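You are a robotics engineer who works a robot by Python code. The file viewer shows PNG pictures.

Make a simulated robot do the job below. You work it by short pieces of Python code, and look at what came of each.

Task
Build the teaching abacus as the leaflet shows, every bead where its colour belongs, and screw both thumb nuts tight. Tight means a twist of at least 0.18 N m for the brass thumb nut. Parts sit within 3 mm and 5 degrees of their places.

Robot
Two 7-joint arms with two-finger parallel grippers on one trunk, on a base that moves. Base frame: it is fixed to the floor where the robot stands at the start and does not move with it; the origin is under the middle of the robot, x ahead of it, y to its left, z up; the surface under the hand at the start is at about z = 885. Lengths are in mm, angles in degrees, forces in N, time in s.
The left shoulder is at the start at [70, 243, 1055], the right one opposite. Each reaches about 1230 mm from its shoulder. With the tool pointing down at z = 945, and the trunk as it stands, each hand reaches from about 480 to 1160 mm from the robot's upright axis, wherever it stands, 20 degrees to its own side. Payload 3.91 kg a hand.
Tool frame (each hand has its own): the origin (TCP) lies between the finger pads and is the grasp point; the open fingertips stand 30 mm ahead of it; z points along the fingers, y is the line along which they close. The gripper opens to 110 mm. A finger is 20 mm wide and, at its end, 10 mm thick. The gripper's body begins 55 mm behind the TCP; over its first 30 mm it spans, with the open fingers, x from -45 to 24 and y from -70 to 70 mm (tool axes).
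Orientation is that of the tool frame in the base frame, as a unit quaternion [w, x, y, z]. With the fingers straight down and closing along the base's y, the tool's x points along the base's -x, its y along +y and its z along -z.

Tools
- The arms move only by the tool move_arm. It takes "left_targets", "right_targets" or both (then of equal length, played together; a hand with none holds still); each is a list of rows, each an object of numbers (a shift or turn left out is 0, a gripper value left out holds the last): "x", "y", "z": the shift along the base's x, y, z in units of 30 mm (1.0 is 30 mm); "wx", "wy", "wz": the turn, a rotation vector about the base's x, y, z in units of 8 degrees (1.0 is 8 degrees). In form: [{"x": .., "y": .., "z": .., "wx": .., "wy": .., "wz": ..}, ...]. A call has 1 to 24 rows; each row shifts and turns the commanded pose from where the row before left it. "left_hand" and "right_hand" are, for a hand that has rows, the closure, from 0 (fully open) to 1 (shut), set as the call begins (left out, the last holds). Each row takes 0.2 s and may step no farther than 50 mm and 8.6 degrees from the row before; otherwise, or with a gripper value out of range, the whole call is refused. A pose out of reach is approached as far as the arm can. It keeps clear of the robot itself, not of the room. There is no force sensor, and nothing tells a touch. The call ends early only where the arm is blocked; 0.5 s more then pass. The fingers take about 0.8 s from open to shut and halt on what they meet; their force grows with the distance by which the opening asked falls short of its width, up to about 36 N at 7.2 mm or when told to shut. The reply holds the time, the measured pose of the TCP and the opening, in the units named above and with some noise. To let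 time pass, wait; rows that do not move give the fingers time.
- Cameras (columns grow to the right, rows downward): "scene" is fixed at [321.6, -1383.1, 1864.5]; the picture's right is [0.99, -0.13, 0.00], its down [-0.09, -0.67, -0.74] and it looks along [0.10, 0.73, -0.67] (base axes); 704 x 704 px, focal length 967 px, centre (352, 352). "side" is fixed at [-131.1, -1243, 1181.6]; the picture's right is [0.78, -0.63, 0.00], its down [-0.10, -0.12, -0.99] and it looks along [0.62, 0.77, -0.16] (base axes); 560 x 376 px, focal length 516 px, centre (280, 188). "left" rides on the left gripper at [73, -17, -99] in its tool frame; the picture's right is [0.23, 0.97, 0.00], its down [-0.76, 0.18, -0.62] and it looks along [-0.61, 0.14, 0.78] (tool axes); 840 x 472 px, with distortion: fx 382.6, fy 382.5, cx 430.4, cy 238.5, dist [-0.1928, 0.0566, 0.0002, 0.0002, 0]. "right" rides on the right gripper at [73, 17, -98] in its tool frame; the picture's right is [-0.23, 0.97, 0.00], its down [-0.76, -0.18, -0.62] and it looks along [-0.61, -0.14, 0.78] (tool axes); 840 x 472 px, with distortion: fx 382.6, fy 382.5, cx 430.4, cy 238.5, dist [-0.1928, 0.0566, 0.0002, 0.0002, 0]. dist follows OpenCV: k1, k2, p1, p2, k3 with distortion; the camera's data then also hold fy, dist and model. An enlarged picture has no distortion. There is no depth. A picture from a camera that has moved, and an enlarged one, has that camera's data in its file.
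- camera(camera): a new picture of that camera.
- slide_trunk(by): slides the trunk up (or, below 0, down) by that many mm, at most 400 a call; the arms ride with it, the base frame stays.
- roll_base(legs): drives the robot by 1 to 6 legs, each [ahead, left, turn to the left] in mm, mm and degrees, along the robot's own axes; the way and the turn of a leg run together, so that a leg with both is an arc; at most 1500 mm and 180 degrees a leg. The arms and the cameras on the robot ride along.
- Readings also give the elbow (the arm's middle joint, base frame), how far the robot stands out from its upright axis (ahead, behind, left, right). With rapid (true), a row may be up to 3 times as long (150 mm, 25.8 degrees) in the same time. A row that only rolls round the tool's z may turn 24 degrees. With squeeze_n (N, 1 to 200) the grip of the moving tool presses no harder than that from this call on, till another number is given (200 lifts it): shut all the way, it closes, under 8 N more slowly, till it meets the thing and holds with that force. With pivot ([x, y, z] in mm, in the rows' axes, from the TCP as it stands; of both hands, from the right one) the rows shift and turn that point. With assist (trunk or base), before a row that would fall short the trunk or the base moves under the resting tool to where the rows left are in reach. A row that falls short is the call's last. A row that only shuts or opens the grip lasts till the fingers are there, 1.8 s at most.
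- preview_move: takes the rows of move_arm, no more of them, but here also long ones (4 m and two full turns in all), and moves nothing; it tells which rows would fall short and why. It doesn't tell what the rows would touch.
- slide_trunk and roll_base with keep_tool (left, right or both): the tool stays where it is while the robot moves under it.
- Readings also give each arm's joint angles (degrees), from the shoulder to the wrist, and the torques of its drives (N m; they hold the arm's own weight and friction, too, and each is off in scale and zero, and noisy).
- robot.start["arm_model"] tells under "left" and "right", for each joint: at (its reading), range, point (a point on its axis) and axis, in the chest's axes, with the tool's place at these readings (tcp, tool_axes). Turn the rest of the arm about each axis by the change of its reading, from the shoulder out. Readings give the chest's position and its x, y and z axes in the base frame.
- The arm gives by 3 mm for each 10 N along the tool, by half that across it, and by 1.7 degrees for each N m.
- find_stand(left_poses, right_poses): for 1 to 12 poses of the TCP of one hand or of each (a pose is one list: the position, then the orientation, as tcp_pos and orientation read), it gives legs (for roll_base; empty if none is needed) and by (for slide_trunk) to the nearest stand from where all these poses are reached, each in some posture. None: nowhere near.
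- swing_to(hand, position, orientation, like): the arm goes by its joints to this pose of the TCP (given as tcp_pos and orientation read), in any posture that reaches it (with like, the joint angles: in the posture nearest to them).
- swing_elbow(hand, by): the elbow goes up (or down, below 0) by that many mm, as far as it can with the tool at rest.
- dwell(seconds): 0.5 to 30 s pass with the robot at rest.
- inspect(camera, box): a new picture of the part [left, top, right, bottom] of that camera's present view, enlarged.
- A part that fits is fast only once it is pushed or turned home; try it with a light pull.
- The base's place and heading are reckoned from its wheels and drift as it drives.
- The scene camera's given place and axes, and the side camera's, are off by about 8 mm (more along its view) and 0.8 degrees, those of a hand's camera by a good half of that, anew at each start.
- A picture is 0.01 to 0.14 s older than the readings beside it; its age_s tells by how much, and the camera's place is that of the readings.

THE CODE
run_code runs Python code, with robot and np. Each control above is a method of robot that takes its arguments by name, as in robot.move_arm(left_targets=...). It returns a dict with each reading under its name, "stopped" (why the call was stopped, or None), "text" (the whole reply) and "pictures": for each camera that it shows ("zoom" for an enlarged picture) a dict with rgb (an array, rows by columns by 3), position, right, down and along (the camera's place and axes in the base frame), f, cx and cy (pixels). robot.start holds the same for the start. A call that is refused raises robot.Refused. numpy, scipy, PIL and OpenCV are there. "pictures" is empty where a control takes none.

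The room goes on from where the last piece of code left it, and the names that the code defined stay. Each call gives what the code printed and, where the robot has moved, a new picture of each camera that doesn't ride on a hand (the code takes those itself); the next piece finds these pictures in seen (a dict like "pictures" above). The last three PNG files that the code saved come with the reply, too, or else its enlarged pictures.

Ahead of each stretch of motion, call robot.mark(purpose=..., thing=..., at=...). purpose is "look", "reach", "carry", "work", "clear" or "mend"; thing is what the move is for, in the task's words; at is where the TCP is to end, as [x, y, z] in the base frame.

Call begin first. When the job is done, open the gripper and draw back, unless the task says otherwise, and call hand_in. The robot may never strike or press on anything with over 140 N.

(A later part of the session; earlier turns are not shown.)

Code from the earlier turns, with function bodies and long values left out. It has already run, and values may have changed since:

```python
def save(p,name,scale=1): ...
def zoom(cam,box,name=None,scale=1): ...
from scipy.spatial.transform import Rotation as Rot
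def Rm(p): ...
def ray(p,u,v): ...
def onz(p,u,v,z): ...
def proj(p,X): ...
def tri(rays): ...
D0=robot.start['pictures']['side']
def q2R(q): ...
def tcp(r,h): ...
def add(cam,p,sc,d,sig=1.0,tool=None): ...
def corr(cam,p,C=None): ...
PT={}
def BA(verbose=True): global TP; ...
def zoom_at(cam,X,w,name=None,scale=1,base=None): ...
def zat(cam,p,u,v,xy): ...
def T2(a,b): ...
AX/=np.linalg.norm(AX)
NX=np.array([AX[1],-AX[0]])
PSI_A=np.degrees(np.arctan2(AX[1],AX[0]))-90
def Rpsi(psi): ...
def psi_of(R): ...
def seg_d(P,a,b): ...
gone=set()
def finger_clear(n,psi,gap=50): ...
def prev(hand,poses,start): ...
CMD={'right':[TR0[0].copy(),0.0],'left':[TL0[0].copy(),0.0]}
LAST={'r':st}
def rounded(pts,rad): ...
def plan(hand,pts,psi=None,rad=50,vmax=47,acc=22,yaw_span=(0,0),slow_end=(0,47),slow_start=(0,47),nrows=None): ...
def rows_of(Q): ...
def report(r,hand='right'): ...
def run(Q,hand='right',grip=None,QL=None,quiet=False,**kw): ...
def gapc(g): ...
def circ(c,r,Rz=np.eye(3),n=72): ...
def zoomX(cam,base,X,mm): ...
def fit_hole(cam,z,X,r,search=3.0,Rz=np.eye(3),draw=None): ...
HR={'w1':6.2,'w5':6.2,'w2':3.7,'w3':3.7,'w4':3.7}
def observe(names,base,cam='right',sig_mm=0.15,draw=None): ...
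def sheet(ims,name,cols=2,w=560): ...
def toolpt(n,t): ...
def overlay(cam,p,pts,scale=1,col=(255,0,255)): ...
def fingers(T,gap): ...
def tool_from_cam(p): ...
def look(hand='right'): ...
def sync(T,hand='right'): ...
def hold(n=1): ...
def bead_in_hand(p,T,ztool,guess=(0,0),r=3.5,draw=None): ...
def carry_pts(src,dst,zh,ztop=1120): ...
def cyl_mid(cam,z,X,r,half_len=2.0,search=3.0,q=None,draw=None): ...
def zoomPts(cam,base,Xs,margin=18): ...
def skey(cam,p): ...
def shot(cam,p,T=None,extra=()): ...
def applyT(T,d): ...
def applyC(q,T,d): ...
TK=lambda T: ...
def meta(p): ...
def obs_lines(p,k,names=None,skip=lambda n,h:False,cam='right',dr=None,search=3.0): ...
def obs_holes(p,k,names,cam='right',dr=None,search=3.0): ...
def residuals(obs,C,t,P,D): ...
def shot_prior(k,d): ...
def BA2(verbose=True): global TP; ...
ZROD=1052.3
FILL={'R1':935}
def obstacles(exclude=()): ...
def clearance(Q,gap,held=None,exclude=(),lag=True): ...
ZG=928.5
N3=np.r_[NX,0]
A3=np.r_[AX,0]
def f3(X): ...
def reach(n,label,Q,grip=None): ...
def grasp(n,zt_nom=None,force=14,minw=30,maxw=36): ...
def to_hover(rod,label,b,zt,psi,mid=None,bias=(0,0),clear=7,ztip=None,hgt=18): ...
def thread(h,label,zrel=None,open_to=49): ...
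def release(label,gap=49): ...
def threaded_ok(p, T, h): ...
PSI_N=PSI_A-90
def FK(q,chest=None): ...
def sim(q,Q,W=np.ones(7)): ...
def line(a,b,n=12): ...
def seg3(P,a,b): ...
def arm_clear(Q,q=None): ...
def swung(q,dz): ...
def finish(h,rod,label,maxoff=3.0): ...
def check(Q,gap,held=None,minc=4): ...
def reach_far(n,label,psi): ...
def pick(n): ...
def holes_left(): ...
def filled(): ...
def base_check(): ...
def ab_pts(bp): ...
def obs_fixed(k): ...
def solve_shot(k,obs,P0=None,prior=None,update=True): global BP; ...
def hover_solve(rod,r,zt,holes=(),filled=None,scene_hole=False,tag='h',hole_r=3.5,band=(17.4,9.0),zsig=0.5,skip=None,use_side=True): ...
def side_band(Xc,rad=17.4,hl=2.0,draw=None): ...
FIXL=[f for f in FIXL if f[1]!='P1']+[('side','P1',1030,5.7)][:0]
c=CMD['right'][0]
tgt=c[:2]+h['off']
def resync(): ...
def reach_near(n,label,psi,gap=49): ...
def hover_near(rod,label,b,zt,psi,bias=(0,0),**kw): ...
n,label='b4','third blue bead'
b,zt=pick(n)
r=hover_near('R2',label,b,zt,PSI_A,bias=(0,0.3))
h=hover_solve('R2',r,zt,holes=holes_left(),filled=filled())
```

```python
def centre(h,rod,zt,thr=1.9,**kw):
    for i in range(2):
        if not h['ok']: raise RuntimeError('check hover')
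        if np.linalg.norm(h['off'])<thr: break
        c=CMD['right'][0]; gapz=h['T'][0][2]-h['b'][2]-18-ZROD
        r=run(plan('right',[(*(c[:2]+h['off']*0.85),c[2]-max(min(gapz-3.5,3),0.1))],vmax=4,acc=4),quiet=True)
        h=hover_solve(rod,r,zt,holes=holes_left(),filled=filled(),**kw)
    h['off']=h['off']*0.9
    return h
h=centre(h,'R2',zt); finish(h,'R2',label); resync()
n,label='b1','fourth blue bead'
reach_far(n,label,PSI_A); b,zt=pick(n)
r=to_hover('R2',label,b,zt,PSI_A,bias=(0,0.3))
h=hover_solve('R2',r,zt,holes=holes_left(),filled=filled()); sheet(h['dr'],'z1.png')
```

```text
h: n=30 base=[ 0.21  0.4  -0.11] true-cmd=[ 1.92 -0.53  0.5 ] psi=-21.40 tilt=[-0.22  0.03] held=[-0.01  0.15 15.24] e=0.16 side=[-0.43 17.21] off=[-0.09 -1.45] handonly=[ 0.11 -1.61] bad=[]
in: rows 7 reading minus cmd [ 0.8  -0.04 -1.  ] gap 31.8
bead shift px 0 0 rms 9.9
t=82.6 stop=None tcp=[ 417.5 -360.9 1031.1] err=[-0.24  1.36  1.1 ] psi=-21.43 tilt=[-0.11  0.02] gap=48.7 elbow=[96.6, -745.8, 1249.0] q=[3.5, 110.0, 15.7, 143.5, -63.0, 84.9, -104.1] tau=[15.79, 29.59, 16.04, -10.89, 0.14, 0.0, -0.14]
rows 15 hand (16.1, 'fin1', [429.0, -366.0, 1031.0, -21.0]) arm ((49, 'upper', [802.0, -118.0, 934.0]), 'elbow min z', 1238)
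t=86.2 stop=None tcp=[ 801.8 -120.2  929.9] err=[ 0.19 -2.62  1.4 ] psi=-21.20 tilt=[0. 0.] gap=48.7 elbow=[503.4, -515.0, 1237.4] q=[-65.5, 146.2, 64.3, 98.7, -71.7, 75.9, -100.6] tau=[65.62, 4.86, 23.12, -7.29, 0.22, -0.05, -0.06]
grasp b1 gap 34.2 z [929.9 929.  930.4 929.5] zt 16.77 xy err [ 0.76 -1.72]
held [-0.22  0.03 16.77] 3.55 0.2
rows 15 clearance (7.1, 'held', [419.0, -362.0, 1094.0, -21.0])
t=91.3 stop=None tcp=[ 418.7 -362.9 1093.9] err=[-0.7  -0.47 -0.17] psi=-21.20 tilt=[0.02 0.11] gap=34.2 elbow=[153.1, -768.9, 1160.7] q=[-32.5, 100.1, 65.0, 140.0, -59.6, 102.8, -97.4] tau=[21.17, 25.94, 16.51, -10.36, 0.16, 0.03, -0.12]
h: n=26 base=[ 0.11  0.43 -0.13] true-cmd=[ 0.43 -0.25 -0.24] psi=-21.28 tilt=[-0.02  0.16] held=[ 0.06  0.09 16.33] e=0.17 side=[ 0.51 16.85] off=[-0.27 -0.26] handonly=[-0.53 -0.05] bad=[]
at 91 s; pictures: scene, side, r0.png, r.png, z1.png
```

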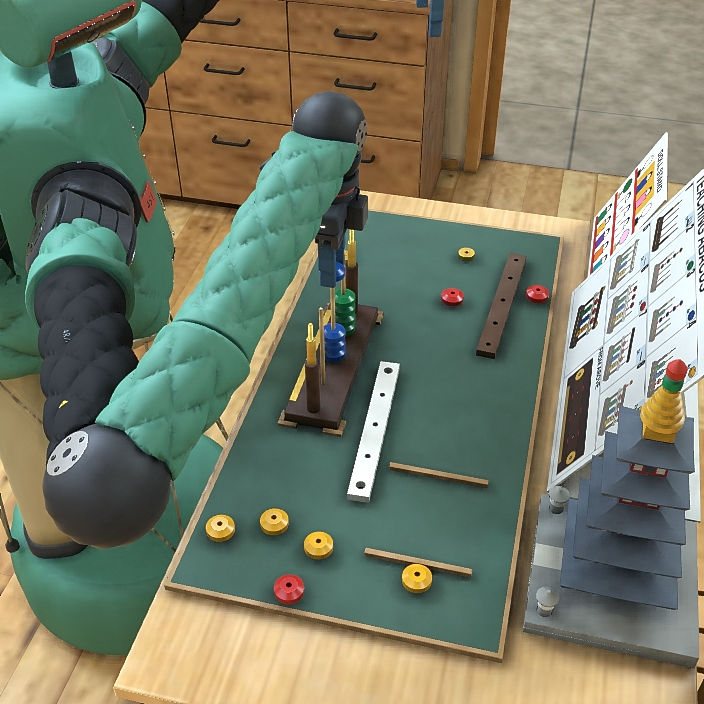

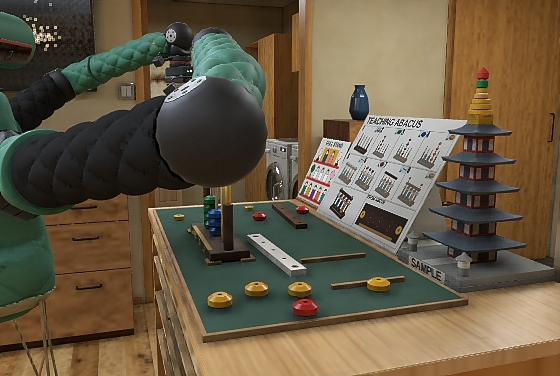

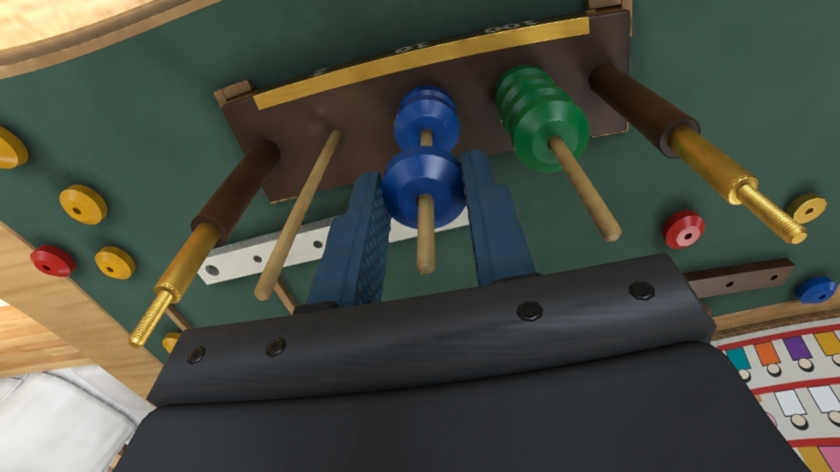

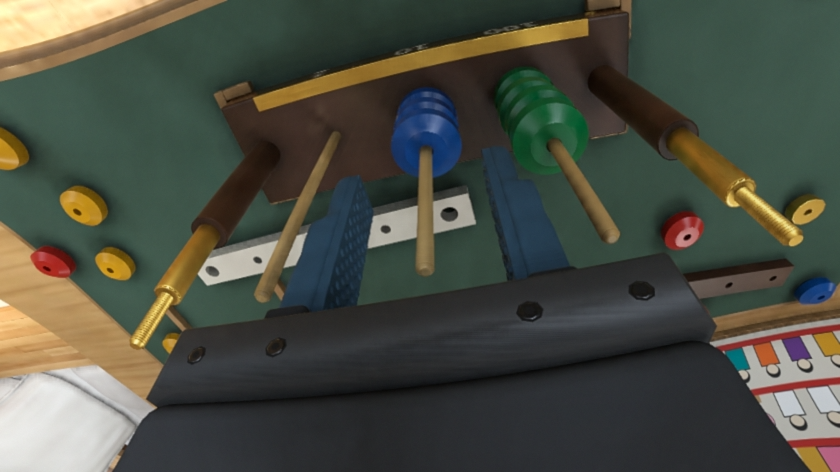

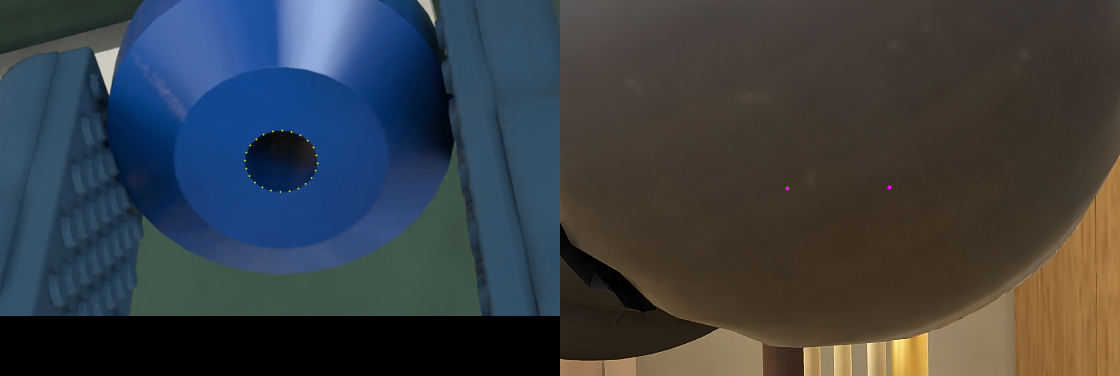

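```python
h['off']=np.array([-0.5,-0.05])
finish(h,'R2',label); resync()
_sb=side_band
def side_band(Xc,rad=17.4,hl=2.0,draw=None):
    z,m=_sb(Xc,rad,hl,draw); return z,(m if m is not None and m[3]>0.04 else None)
c=np.r_[CMD['right'][0],CMD['right'][1]]
for dz in(0,200,260):
    q1=swung(LAST['r']['right_joint angles'],dz) if dz else np.array(LAST['r']['right_joint angles']); print(dz,q1.round(0),FK(q1)[2][3])
    for n,psi in(('y2',-21),('y1',-21),('y3',-21),('y4',-111)):
        x,y,_=PT[n]; Q=np.vstack([line(c,np.r_[c[:2],1110,c[3]],3),line(np.r_[c[:2],1110,c[3]],(x,y,1090,psi),8),line((x,y,1090,psi),(x,y,928,psi),5)])
        print(' ',n,arm_clear(Q,q1))
```

```text
in: rows 7 reading minus cmd [ 0.77 -0.7  -0.36] gap 34.2
bead shift px 0 0 rms 8.9
t=93.8 stop=None tcp=[ 420.  -362.5 1029. ] err=[ 1.1  -0.02 -1.  ] psi=-21.20 tilt=[-0.11  0.02] gap=49.4 elbow=[143.1, -775.2, 1123.8] q=[-37.0, 97.3, 61.8, 143.5, -66.8, 99.3, -97.7] tau=[20.87, 25.23, 16.47, -8.11, 0.16, -0.05, -0.08]
0 [-37.  97.  62. 144. -67.  99. -98.] [ 143.93 -771.21 1129.38]
  y2 ((78, 'fore2', [419.0, -363.0, 1030.0]), 'elbow min z', 1095, 'end', [-177.0, -703.0, 1193.0], [64.0, 125.0, -68.0, 134.0, -79.0, 81.0, -147.0])
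  y1 ((78, 'fore2', [419.0, -363.0, 1030.0]), 'elbow min z', 926, 'end', [-212.0, -683.0, 926.0], [-65.0, 51.0, 87.0, 138.0, -88.0, 113.0, -149.0])
  y3 ((78, 'fore2', [419.0, -363.0, 1030.0]), 'elbow min z', 1095, 'end', [-127.0, -724.0, 1200.0], [58.0, 120.0, -63.0, 126.0, -78.0, 80.0, -150.0])
  y4 ((78, 'fore2', [419.0, -363.0, 1030.0]), 'elbow min z', 1011, 'end', [-14.0, -773.0, 1011.0], [-65.0, 76.0, 77.0, 111.0, -91.0, 102.0, -61.0])
200 [   8.  119.    7.  144.  -60.   76. -109.] [  67.18 -707.28 1330.74]
  y2 ((113, 'fore2', [419.0, -363.0, 1030.0]), 'elbow min z', 1229, 'end', [-171.0, -694.0, 1229.0], [58.0, 126.0, -65.0, 134.0, -77.0, 76.0, -148.0])
  y1 ((113, 'fore2', [419.0, -363.0, 1030.0]), 'elbow min z', 1204, 'end', [-245.0, -656.0, 1204.0], [67.0, 133.0, -72.0, 138.0, -79.0, 79.0, -153.0])
  y3 ((113, 'fore2', [419.0, -363.0, 1030.0]), 'elbow min z', 1232, 'end', [-122.0, -716.0, 1232.0], [52.0, 122.0, -60.0, 126.0, -77.0, 76.0, -151.0])
  y4 ((96, 'fore2', [474.0, -743.0, 928.0]), 'elbow min z', 1303, 'end', [10.0, -719.0, 1303.0], [20.0, 120.0, -39.0, 111.0, -67.0, 67.0, -68.0])
260 [   9.  128.    2.  144.  -57.   68. -114.] [  51.8  -665.67 1391.52]
  y2 ((113, 'fore2', [419.0, -363.0, 1030.0]), 'elbow min z', 1268, 'end', [-162.0, -682.0, 1268.0], [51.0, 128.0, -62.0, 134.0, -75.0, 71.0, -150.0])
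  y1 ((113, 'fore2', [419.0, -363.0, 1030.0]), 'elbow min z', 1245, 'end', [-236.0, -646.0, 1245.0], [61.0, 135.0, -70.0, 138.0, -77.0, 74.0, -154.0])
  y3 ((113, 'fore2', [419.0, -363.0, 1030.0]), 'elbow min z', 1269, 'end', [-112.0, -704.0, 1269.0], [45.0, 124.0, -57.0, 126.0, -74.0, 71.0, -152.0])
  y4 ((96, 'fore2', [474.0, -743.0, 928.0]), 'elbow min z', 1371, 'end', [47.0, -680.0, 1371.0], [9.0, 128.0, -38.0, 111.0, -59.0, 57.0, -73.0])
at 94 s; pictures: scene, side, r0.png, r.png
```

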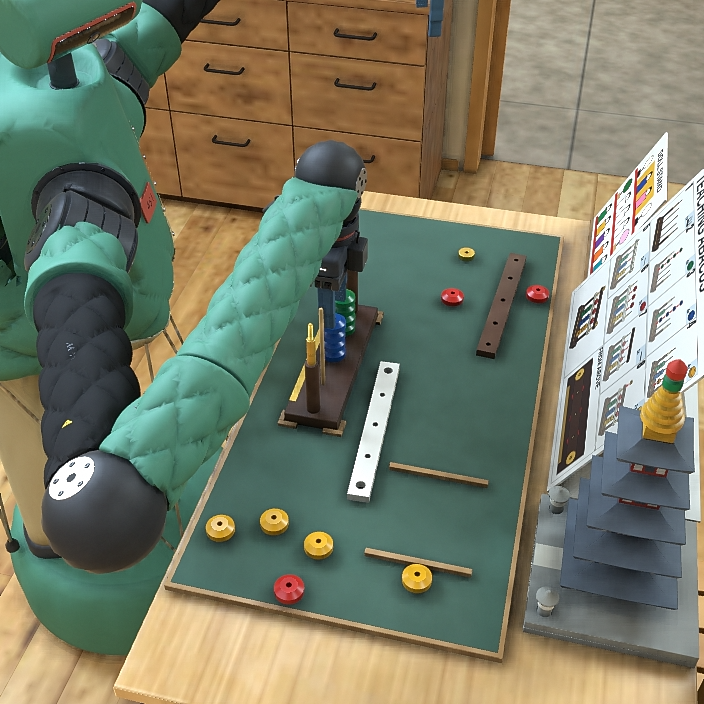

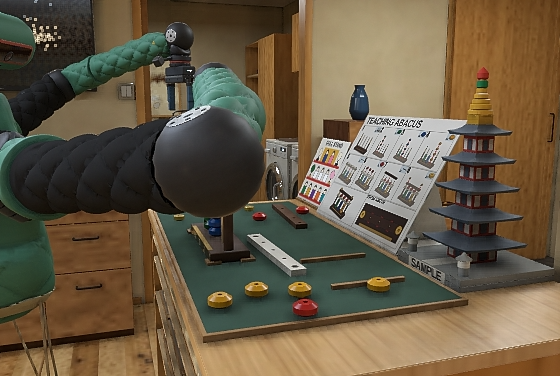

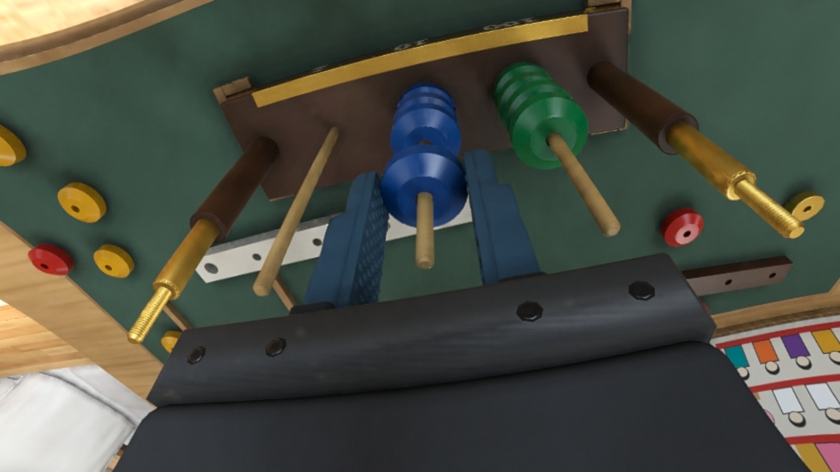

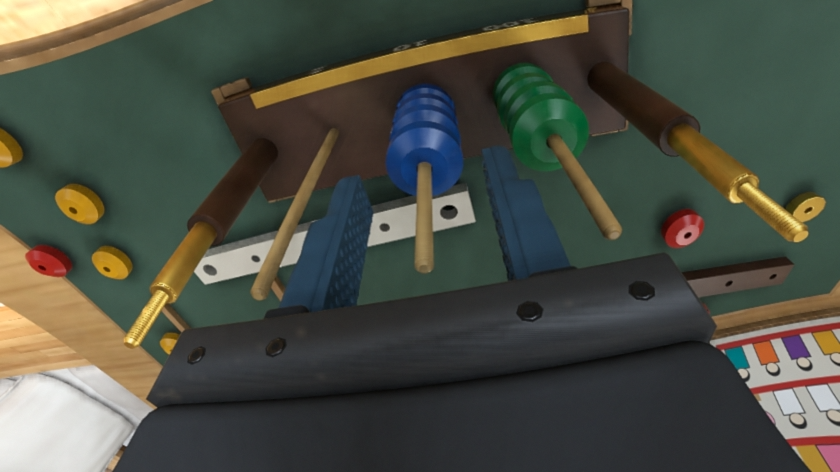

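```python
robot.mark(purpose='reach',thing='first yellow bead',at=f3([PT['y2'][0],PT['y2'][1],ZG]))
r=robot.swing_elbow(hand='right',by=240); LAST['r']=r; report(r)
def finish(h,rod,label,maxoff=3.0,zrel=None,gap=47):
    if not h['ok'] or np.linalg.norm(h['off'])>maxoff: raise RuntimeError('check hover')
    r,p,T=thread(h,label,zrel)
    if not threaded_ok(p,T,h): raise RuntimeError('bead moved in the grip')
    r=release(label,gap); FILL[rod]=FILL.get(rod,917)+18
    report(r); p,T=look(); save(p,'r.png')
def centre(h,rod,zt,thr=1.9,**kw):
    for i in range(2):
        if not h['ok']: raise RuntimeError('check hover')
        if np.linalg.norm(h['off'])<thr: break
        c=CMD['right'][0]; gapz=h['T'][0][2]-h['b'][2]-18-ZROD
        r=run(plan('right',[(*(c[:2]+h['off']*0.7),c[2]-max(min(gapz-3.5,3),0.1))],vmax=4,acc=4),quiet=True)
        h=hover_solve(rod,r,zt,holes=holes_left(),filled=filled(),**kw)
    h['off']=h['off']*0.85
    return h
def holes_left(): return [n for n in('w4','w3','w2','w5','r1','d1','y2','r3','y1') if n not in gone and n[0] not in gone]
n,label='y2','first yellow bead'
reach_near(n,label,PSI_A); b,zt=pick(n)
r=hover_near('R3',label,b,zt,PSI_A,bias=(-0.5,0.6))
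h=hover_solve('R3',r,zt,holes=holes_left(),filled=filled()); sheet(h['dr'],'z1.png')
h=centre(h,'R3',zt); finish(h,'R3',label); resync()
```

```text
t=97.0 stop=None tcp=[ 419.3 -362.  1030. ] err=[-0.13  0.75  0.  ] psi=-21.20 tilt=[0. 0.] gap=49.4 elbow=[53.5, -683.9, 1370.6] q=[9.1, 125.3, 3.5, 143.3, -57.7, 70.1, -112.9] tau=[13.55, 25.93, 14.45, -12.84, 0.18, 0.08, -0.09]
rows 13 hand (11.4, 'tip1', [368.0, -499.0, 1109.0, -21.0]) arm ((113, 'fore2', [419.0, -363.0, 1030.0]), 'elbow min z', 1258)
t=100.0 stop=None tcp=[ 313.8 -639.4  927.6] err=[-0.35  0.4  -0.9 ] psi=-21.32 tilt=[-0.09  0.13] gap=49.4 elbow=[-166.3, -684.0, 1269.6] q=[51.2, 129.3, -61.3, 135.2, -75.0, 71.3, -149.2] tau=[-9.19, 22.06, 18.83, -6.34, 0.04, -0.02, -0.09]
grasp y2 gap 33.9 z [927.6 927.3 927.2 925.6] zt 14.02 xy err [0.03 0.05]
held [ 1.57 -0.08 14.02] 3.58 0.29
rows 11 clearance (4.3, 'held', [400.0, -417.0, 1091.0, -21.0])
t=104.0 stop=None tcp=[ 400.3 -416.2 1091.7] err=[0.74 0.37 0.38] psi=-21.32 tilt=[-0.13 -0.09] gap=33.9 elbow=[-18.5, -696.7, 1336.2] q=[24.5, 123.1, -4.4, 139.3, -53.5, 81.5, -120.8] tau=[6.75, 26.87, 15.2, -13.83, 0.21, -0.1, -0.06]
no hole w3 4.01 3.26 0.0
no hole w2 3.42 2.18 -0.01
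h: n=27 base=[ 0.03  0.03 -0.11] true-cmd=[ 0.67 -0.85 -0.57] psi=-21.29 tilt=[-0.07  0.05] held=[ 1.61 -0.06 13.83] e=0.29 side=[ 0.22 17.19] off=[-0.19 -0.21] handonly=[-0.31 -0.13] bad=[]
in: rows 7 reading minus cmd [-0.74  0.56  0.18] gap 33.9
bead shift px -1 -1 rms 12.6
t=106.6 stop=None tcp=[ 398.7 -416.  1030.5] err=[-0.7   0.75  0.5 ] psi=-21.32 tilt=[-0.11  0.02] gap=47.0 elbow=[-0.8, -708.3, 1319.6] q=[22.5, 121.1, -9.5, 143.0, -60.4, 76.5, -118.1] tau=[8.05, 27.31, 16.12, -11.7, 0.1, -0.05, -0.09]
at 107 s; pictures: scene, side, z1.png, r0.png, r.png
```

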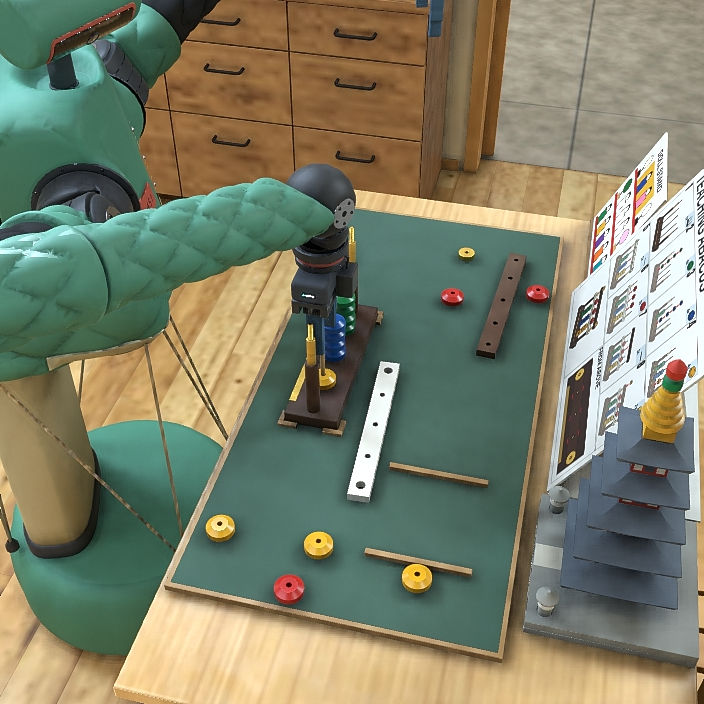

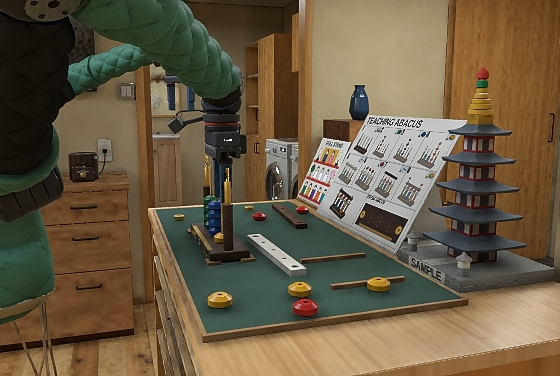

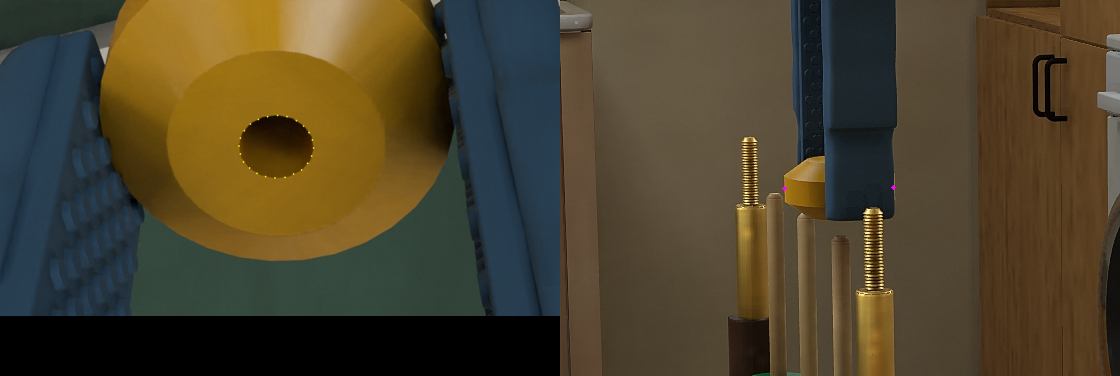

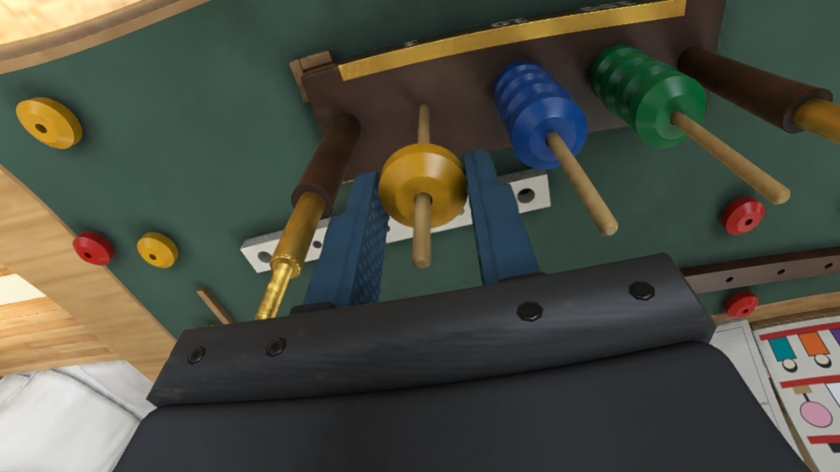

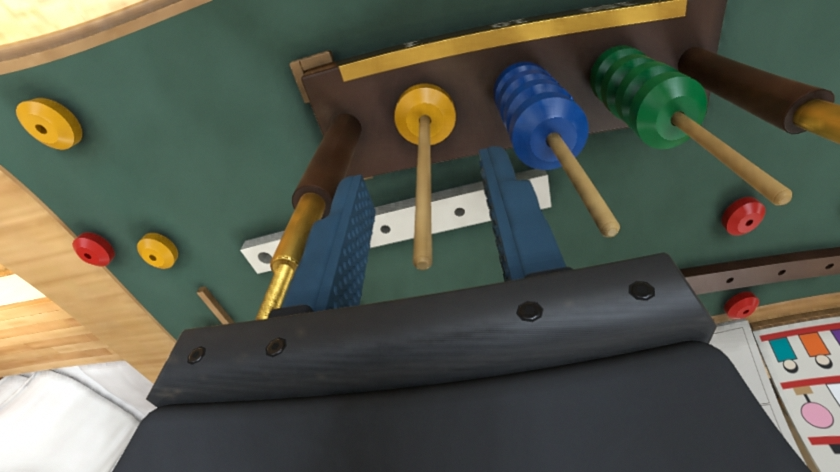

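```python
def holes_left(): return [n for n in('w5','w1','r1','d1','d3','y3','r3','y1') if n not in gone and n[0] not in gone]
ZG=929.0
for n,label in(('y1','second yellow bead'),('y3','third yellow bead')):
    reach_near(n,label,-28 if n=='y1' else PSI_A,47); b,zt=pick(n)
    r=hover_near('R3',label,b,zt,PSI_A,bias=(-0.5,0.5))
    h=hover_solve('R3',r,zt,holes=holes_left(),filled=filled(),use_side=False); sheet(h['dr'],'z1.png')
    h=centre(h,'R3',zt,use_side=False); finish(h,'R3',label); resync()
```

```text
rows 12 hand (3.5, 'tip-1', [392.0, -427.0, 1099.0, -21.0]) arm ((106, 'fore2', [399.0, -417.0, 1030.0]), 'elbow min z', 1254)
Traceback (most recent call last):
  File "code44", line 5, in <module>
    reach_near(n,label,-28 if n=='y1' else PSI_A,47); b,zt=pick(n)
    ~~~~~~~~~~^^^^^^^^^^^^^^^^^^^^^^^^^^^^^^^^^^^^^^
  File "code40", line 9, in reach_near
    Q=plan('right',[(c[0],c[1],1120),(*m,1118),(g[0],g[1],1010),(g[0],g[1],ZG)],psi,rad=[28,60,45],slow_end=(14,14),yaw_span=(85,55)); check(Q,gap)
                                                                                                                                       ~~~~~^^^^^^^
  File "code35", line 4, in check
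    if cl[0]<minc or ac[0][0]<20 or ac[2]<1040: raise RuntimeError('too close')
                                                ^^^^^^^^^^^^^^^^^^^^^^^^^^^^^^^
RuntimeError: too close
at 107 s; pictures: none, as the robot has not moved
```

```python
def reach_side(n,label,psi,gap=47,ys=55):
    g=PT[n]; c=CMD['right'][0]; gn=(g[:2]-c[:2])@NX; aP2=(c[:2]-PT['P2'][:2])@AX
    e=c+N3*max(50,min(gn*0.45,80))+[0,0,8]
    if gn<40: pts=[e,e-A3*(aP2+65),(g[0],g[1],1000),(g[0],g[1],ZG)]; rad=[30,45,45]
    else: pts=[e,(g[0],g[1],1025),(g[0],g[1],ZG)]; rad=[30,60]
    Q=plan('right',pts,psi,rad=rad,slow_end=(14,14),yaw_span=(ys,55)); check(Q,gap)
    return reach(n,label,Q)
for n,label in(('y1','second yellow bead'),('y3','third yellow bead')):
    reach_side(n,label,-28 if n=='y1' else PSI_A,47); b,zt=pick(n)
    r=hover_near('R3',label,b,zt,PSI_A,bias=(-0.5,0.5))
    h=hover_solve('R3',r,zt,holes=holes_left(),filled=filled(),use_side=False); sheet(h['dr'],'z1.png')
    h=centre(h,'R3',zt,use_side=False); finish(h,'R3',label); resync()
```

```text
rows 11 hand (6.4, 'fin-1', [410.0, -422.0, 1032.0, -21.0]) arm ((106, 'fore2', [399.0, -417.0, 1030.0]), 'elbow min z', 1305)
t=109.3 stop=None tcp=[ 246.3 -640.5  929.2] err=[-1.49  0.36  0.2 ] psi=-27.91 tilt=[-0.03 -0.11] gap=47.0 elbow=[-239.8, -640.4, 1254.0] q=[59.9, 136.4, -68.6, 138.8, -76.0, 73.9, -147.6] tau=[-16.7, 17.51, 17.82, -6.16, 0.04, -0.14, -0.15]
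grasp y1 gap 31.8 z [929.2 928.5 928.7 929.9] zt 16.15 xy err [-1.36 -0.02]
held [-0.06  0.15 16.15] 3.53 0.21
rows 12 clearance (6.4, 'held', [398.0, -417.0, 1093.0, -21.0])
t=113.6 stop=None tcp=[ 398.6 -418.5 1092.1] err=[ 0.72 -1.8  -1.35] psi=-21.43 tilt=[0.02 0.11] gap=31.8 elbow=[4.3, -736.4, 1272.8] q=[25.9, 114.3, -1.7, 139.5, -56.5, 89.0, -115.3] tau=[7.65, 28.01, 15.95, -12.82, 0.0, -0.13, -0.13]
h: n=26 base=[ 0.1   0.54 -0.16] true-cmd=[ 1.56 -1.54 -1.16] psi=-21.44 tilt=[-0.06  0.22] held=[-0.15  0.15 16.15] e=0.21 side=[-0.23 17.46] off=[-1.07  1.5 ] handonly=[-1.08  1.55] bad=[]
in: rows 7 reading minus cmd [-0.37  0.77 -0.37] gap 31.8
bead shift px 0 0 rms 6.2
t=116.1 stop=None tcp=[ 396.  -415.6 1030.3] err=[-0.97 -0.17  0.3 ] psi=-21.43 tilt=[0. 0.] gap=47.0 elbow=[13.8, -745.1, 1247.8] q=[26.1, 111.9, -8.8, 143.6, -63.6, 84.9, -112.8] tau=[10.14, 28.25, 15.91, -10.63, 0.2, 0.03, -0.17]
rows 11 hand (6.3, 'fin-1', [411.0, -422.0, 1032.0, -21.0]) arm ((102, 'fore2', [397.0, -415.0, 1030.0]), 'elbow min z', 1235)
t=118.9 stop=None tcp=[ 363.5 -684.4  930. ] err=[-1.28 -2.33  1.  ] psi=-21.43 tilt=[-0.11  0.02] gap=47.0 elbow=[-122.2, -703.2, 1263.2] q=[46.4, 124.8, -57.0, 127.2, -74.0, 72.2, -151.6] tau=[-2.27, 26.0, 20.43, -6.75, 0.21, 0.09, 0.0]
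grasp y3 gap 32.0 z [930.  929.6 930.1 930. ] zt 16.98 xy err [-0.59 -2.58]
held [ 1.01 -0.02 16.98] 3.59 0.25
rows 12 clearance (7.3, 'held', [399.0, -416.0, 1094.0, -21.0])
t=123.1 stop=None tcp=[ 398.5 -419.1 1092.3] err=[-0.49 -2.69 -1.98] psi=-21.32 tilt=[0.18 0.32] gap=31.9 elbow=[-16.2, -704.3, 1325.2] q=[25.4, 121.5, -4.7, 139.5, -54.2, 82.5, -119.8] tau=[7.13, 27.37, 15.33, -13.9, 0.23, 0.1, -0.09]
h: n=25 base=[-0.09  0.72 -0.26] true-cmd=[ 0.01 -2.14 -1.14] psi=-21.46 tilt=[0.15 0.28] held=[ 0.94 -0.03 16.98] e=0.20 side=[ 0.78 17.03] off=[0.11 1.74] handonly=[0.14 1.8 ] bad=[]
in: rows 7 reading minus cmd [ 0.89 -1.63 -1.96] gap 31.9
bead shift px -1 -1 rms 11.5
t=125.5 stop=None tcp=[ 399.5 -416.1 1028.3] err=[ 0.42 -1.17 -1.7 ] psi=-21.45 tilt=[0.13 0.09] gap=47.1 elbow=[6.6, -717.0, 1309.1] q=[22.9, 119.2, -9.6, 143.1, -61.5, 77.5, -116.9] tau=[8.29, 27.52, 16.14, -11.13, 0.13, -0.03, -0.04]
at 126 s; pictures: scene, side, z1.png, r0.png, r.png
```

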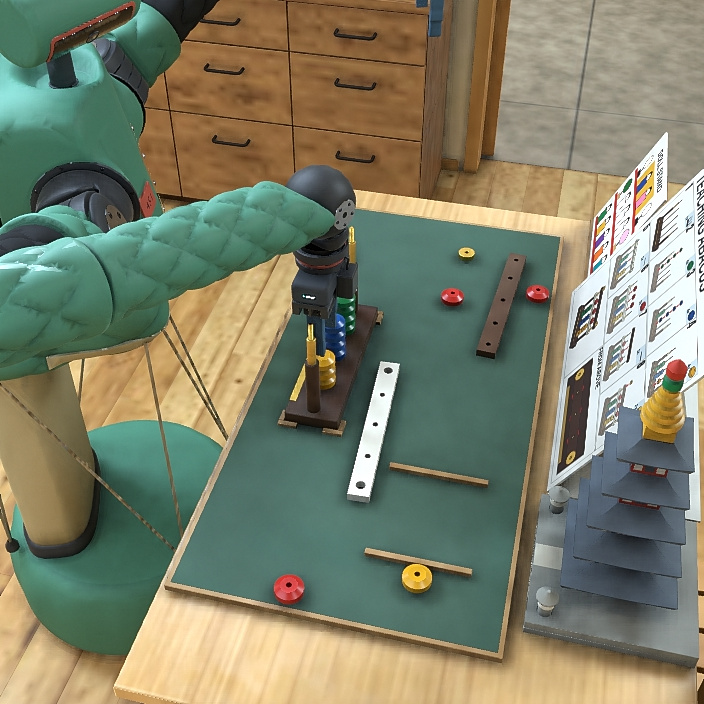

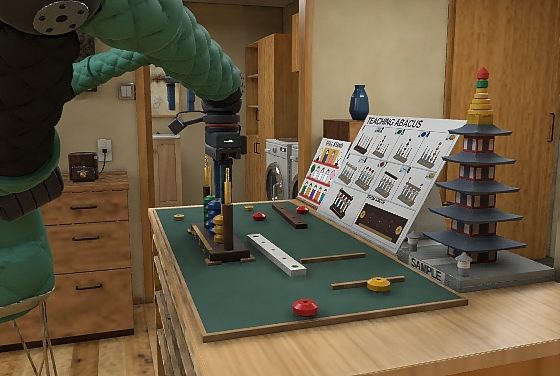

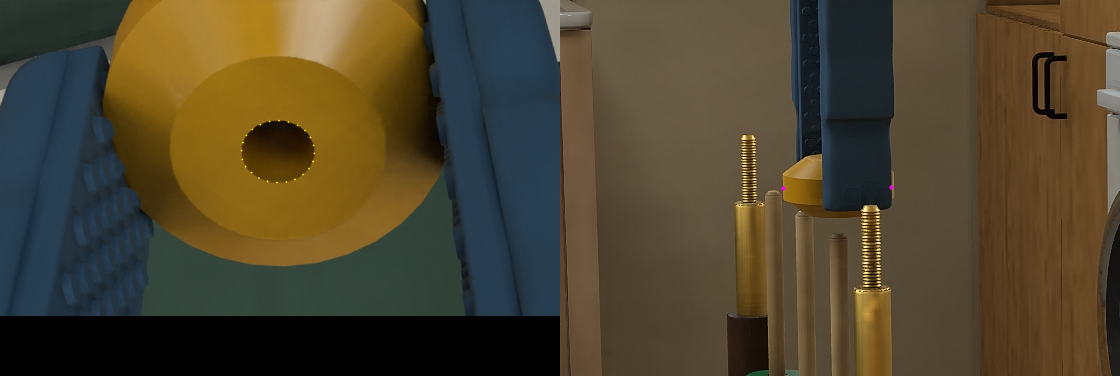

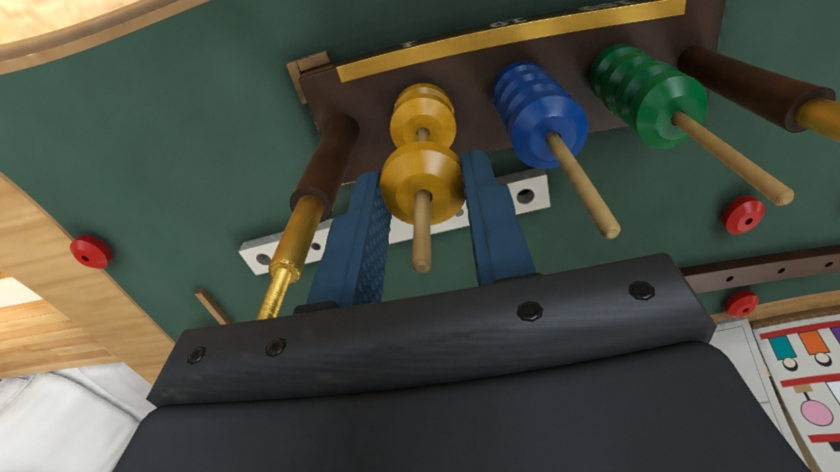

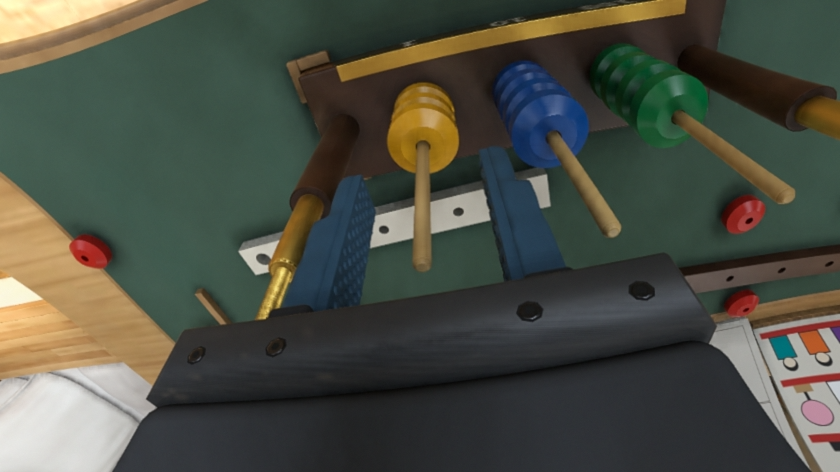

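```python
ZG=928.5
n,label='y4','fourth yellow bead'
reach_side(n,label,PSI_N,47,ys=70); b,zt=pick(n)
c=CMD['right'][0]; dst=PT['R3'][:2]
r=to_hover('R3',label,b,zt,PSI_N,mid=([(c[0],c[1],1020),(*(dst+NX*35-AX*95),1123)],[60,55],30),bias=(0,1.0))
p,T=look(); save(p,'r.png')
h=hover_solve('R3',r,zt,holes=['w2','w3','w4','w5','r3'],filled=filled(),use_side=False,scene_hole=True); sheet(h['dr'],'z1.png')
print([(o['cam'],o['n'],o.get('h')) for o in h['obs']])
```

```text
rows 17 hand (7.9, 'fin-1', [400.0, -416.0, 1030.0, -21.0]) arm ((96, 'fore2', [474.0, -743.0, 928.0]), 'elbow min z', 1309)
t=129.5 stop=None tcp=[ 474.2 -743.6  929.3] err=[ 0.11 -0.18  0.8 ] psi=-111.19 tilt=[-0.03  0.25] gap=47.1 elbow=[19.5, -700.2, 1341.4] q=[15.8, 124.9, -38.5, 112.4, -62.8, 61.8, -69.9] tau=[13.44, 37.94, 18.75, -10.64, 0.22, -0.13, -0.1]
grasp y4 gap 32.0 z [929.3 928.8 929.4 929.7] zt 16.35 xy err [0.09 0.14]
held [-2.37  0.01 16.35] 3.45 0.66
rows 13 clearance (6.7, 'held', [399.0, -413.0, 1094.0, -111.0])
t=133.8 stop=None tcp=[ 398.1 -412.4 1093.8] err=[-1.04  0.74  0.15] psi=-111.35 tilt=[-0.32  0.06] gap=32.0 elbow=[-30.7, -660.4, 1381.0] q=[23.3, 129.8, -6.1, 139.4, -50.0, 76.1, -35.0] tau=[6.29, 24.68, 14.22, -15.11, 0.05, -0.17, -0.17]
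no hole r3 3.33 1.44 0.01
scene hole 3.6 0.28 0.6
h: n=16 base=[0.   0.52 0.17] true-cmd=[-0.31  0.54  0.82] psi=-111.29 tilt=[-0.3   0.02] held=[-2.19  0.05 16.15] e=0.55 side=[ 0.41 17.6 ] off=[ 0.67 -2.  ] handonly=[ 0.77 -1.82] bad=[]
[('right', 'P2', 1061), ('right', 'P2', 1034), ('right', 'R2', 1045), ('right', 'R2', 1025), ('right', 'R2', 1005), ('right', 'R3', 1005), ('right', 'w2', None), ('right', 'w3', None), ('right', 'w4', None), ('right', 'w5', None), ('side', 'R2', 1042), ('side', 'R3', 1042), ('side', 'P2', 1030), ('side', 'P2', 1055), ('right', 'held', None), ('scene', 'held', None)]
at 134 s; pictures: scene, side, r.png, z1.png
```

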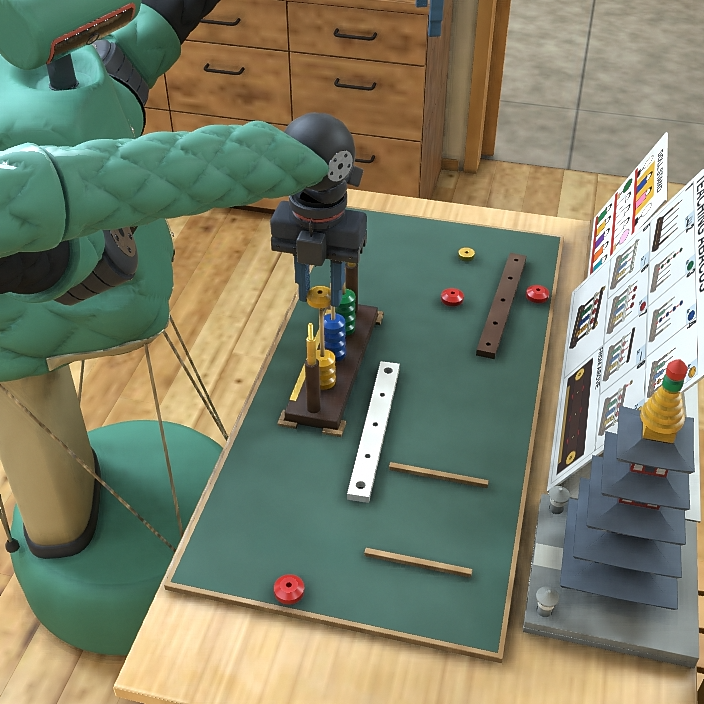

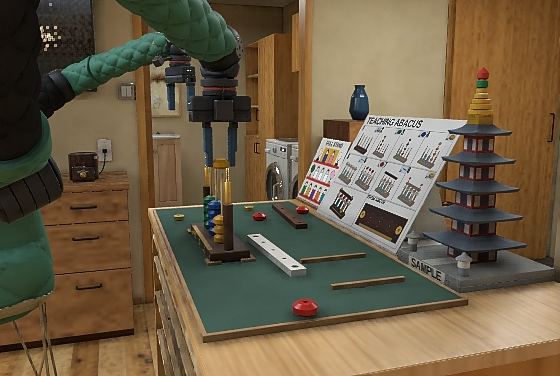

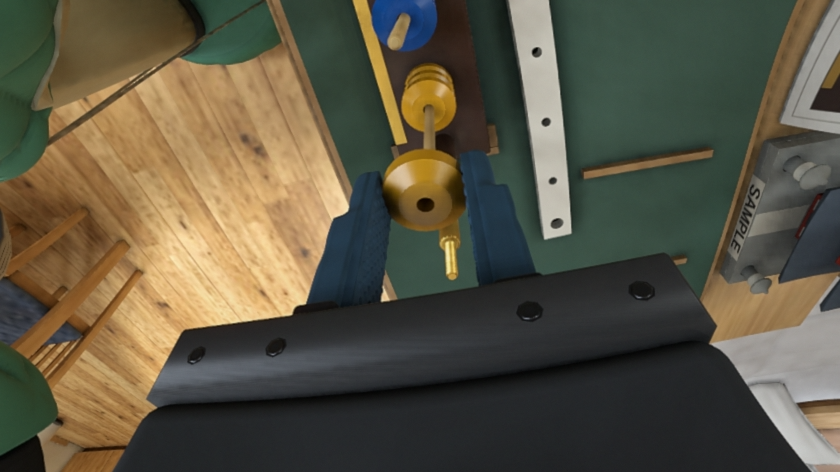

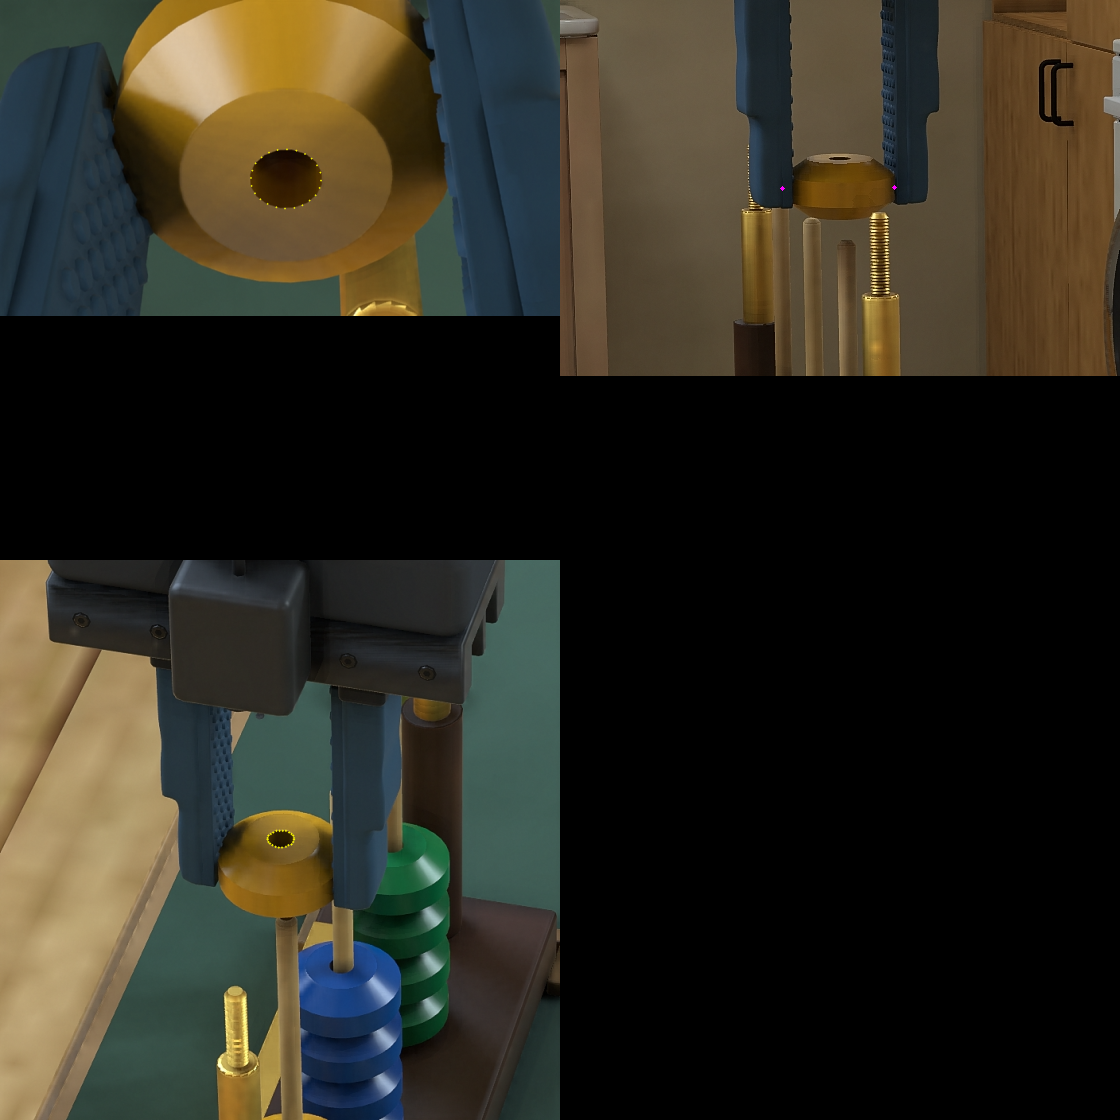

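```python
def hole_tilt(p,T,b,hole_r=3.5,z=None):
    X=T[0]+T[1]@b; z=z or zoomX('right',p,X,40); es=[]
    ts=np.arange(-8,8.1,1.0)
    for t in ts:
        c,rr,e,sc=fit_hole('right',z,X,hole_r,search=1,Rz=T[1]@Rot.from_euler('y',t,degrees=True).as_matrix()); es.append(e)
    es=np.array(es); i=int(np.clip(es.argmin(),2,len(ts)-3)); a=np.polyfit(ts[i-2:i+3],es[i-2:i+3]**2,2)
    return float(np.clip(-a[1]/2/a[0],ts[i]-1,ts[i]+1)),es
p,T=look(); t,es=hole_tilt(p,T,h['b']); print(t,es)
ax=h['T'][1]@Rot.from_euler('y',t,degrees=True).as_matrix()@[0,0,1.]; print('axis down',ax)
ent=h['T'][0]+h['T'][1]@h['b']+ax*16; print('entrance off',PT['R3'][:2]-ent[:2])
```

```text
2.478800320292693 [1.67 1.51 1.46 1.29 1.19 1.02 0.85 0.6  0.46 0.32 0.21 0.21 0.32 0.51 0.75 1.04 1.23]
axis down [ 0.01  0.04 -1.  ]
entrance off [ 0.44 -2.65]
at 134 s; pictures: 522_zoom.png
```

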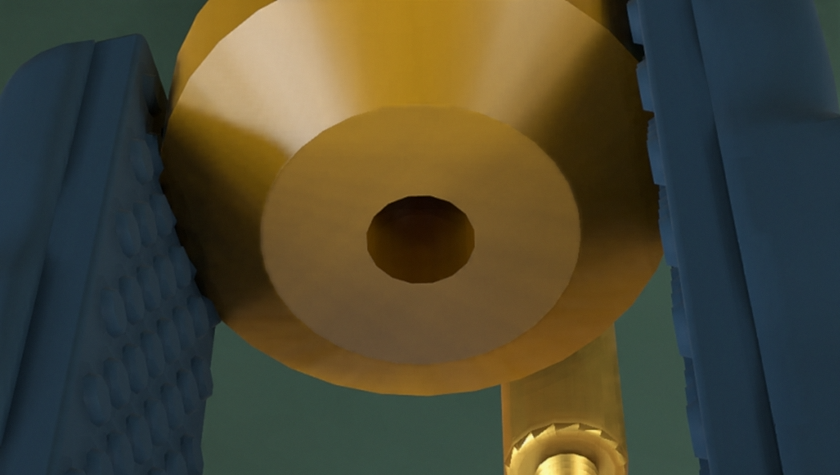

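```python
dent=np.array([0.5,-2.5])-h['off']
c=CMD['right'][0]
r=run(plan('right',[(*(c[:2]+np.array([0.5,-2.5])*0.8),c[2]-3)],vmax=4,acc=4),quiet=True)
h=hover_solve('R3',r,zt,holes=['w2','w3','w4','w5'],filled=filled(),use_side=False,scene_hole=True); sheet(h['dr'],'z1.png')
h['off']=(h['off']+dent); print(h['off'])
finish(h,'R3',label,maxoff=1.8,gap=44); resync()
```

```text
scene hole 3.6 0.28 0.6
h: n=16 base=[0.1  0.67 0.15] true-cmd=[0.55 0.17 0.49] psi=-111.30 tilt=[-0.26  0.1 ] held=[-2.2   0.04 16.15] e=0.55 side=[ 0.2 17.3] off=[-0.51  0.49] handonly=[-0.53  0.58] bad=[]
[-0.68 -0.  ]
in: rows 7 reading minus cmd [-1.46  0.33 -0.5 ] gap 32.0
bead shift px 0 -1 rms 19.0
t=137.4 stop=None tcp=[ 398.2 -415.6 1030.2] err=[-0.66 -0.46  0.2 ] psi=-111.35 tilt=[-0.32  0.06] gap=44.0 elbow=[-7.6, -675.6, 1377.1] q=[20.1, 127.7, -10.6, 143.1, -57.6, 70.2, -31.8] tau=[8.32, 26.23, 13.79, -11.98, 0.15, 0.03, -0.08]
at 137 s; pictures: scene, side, z1.png, r0.png, r.png
```

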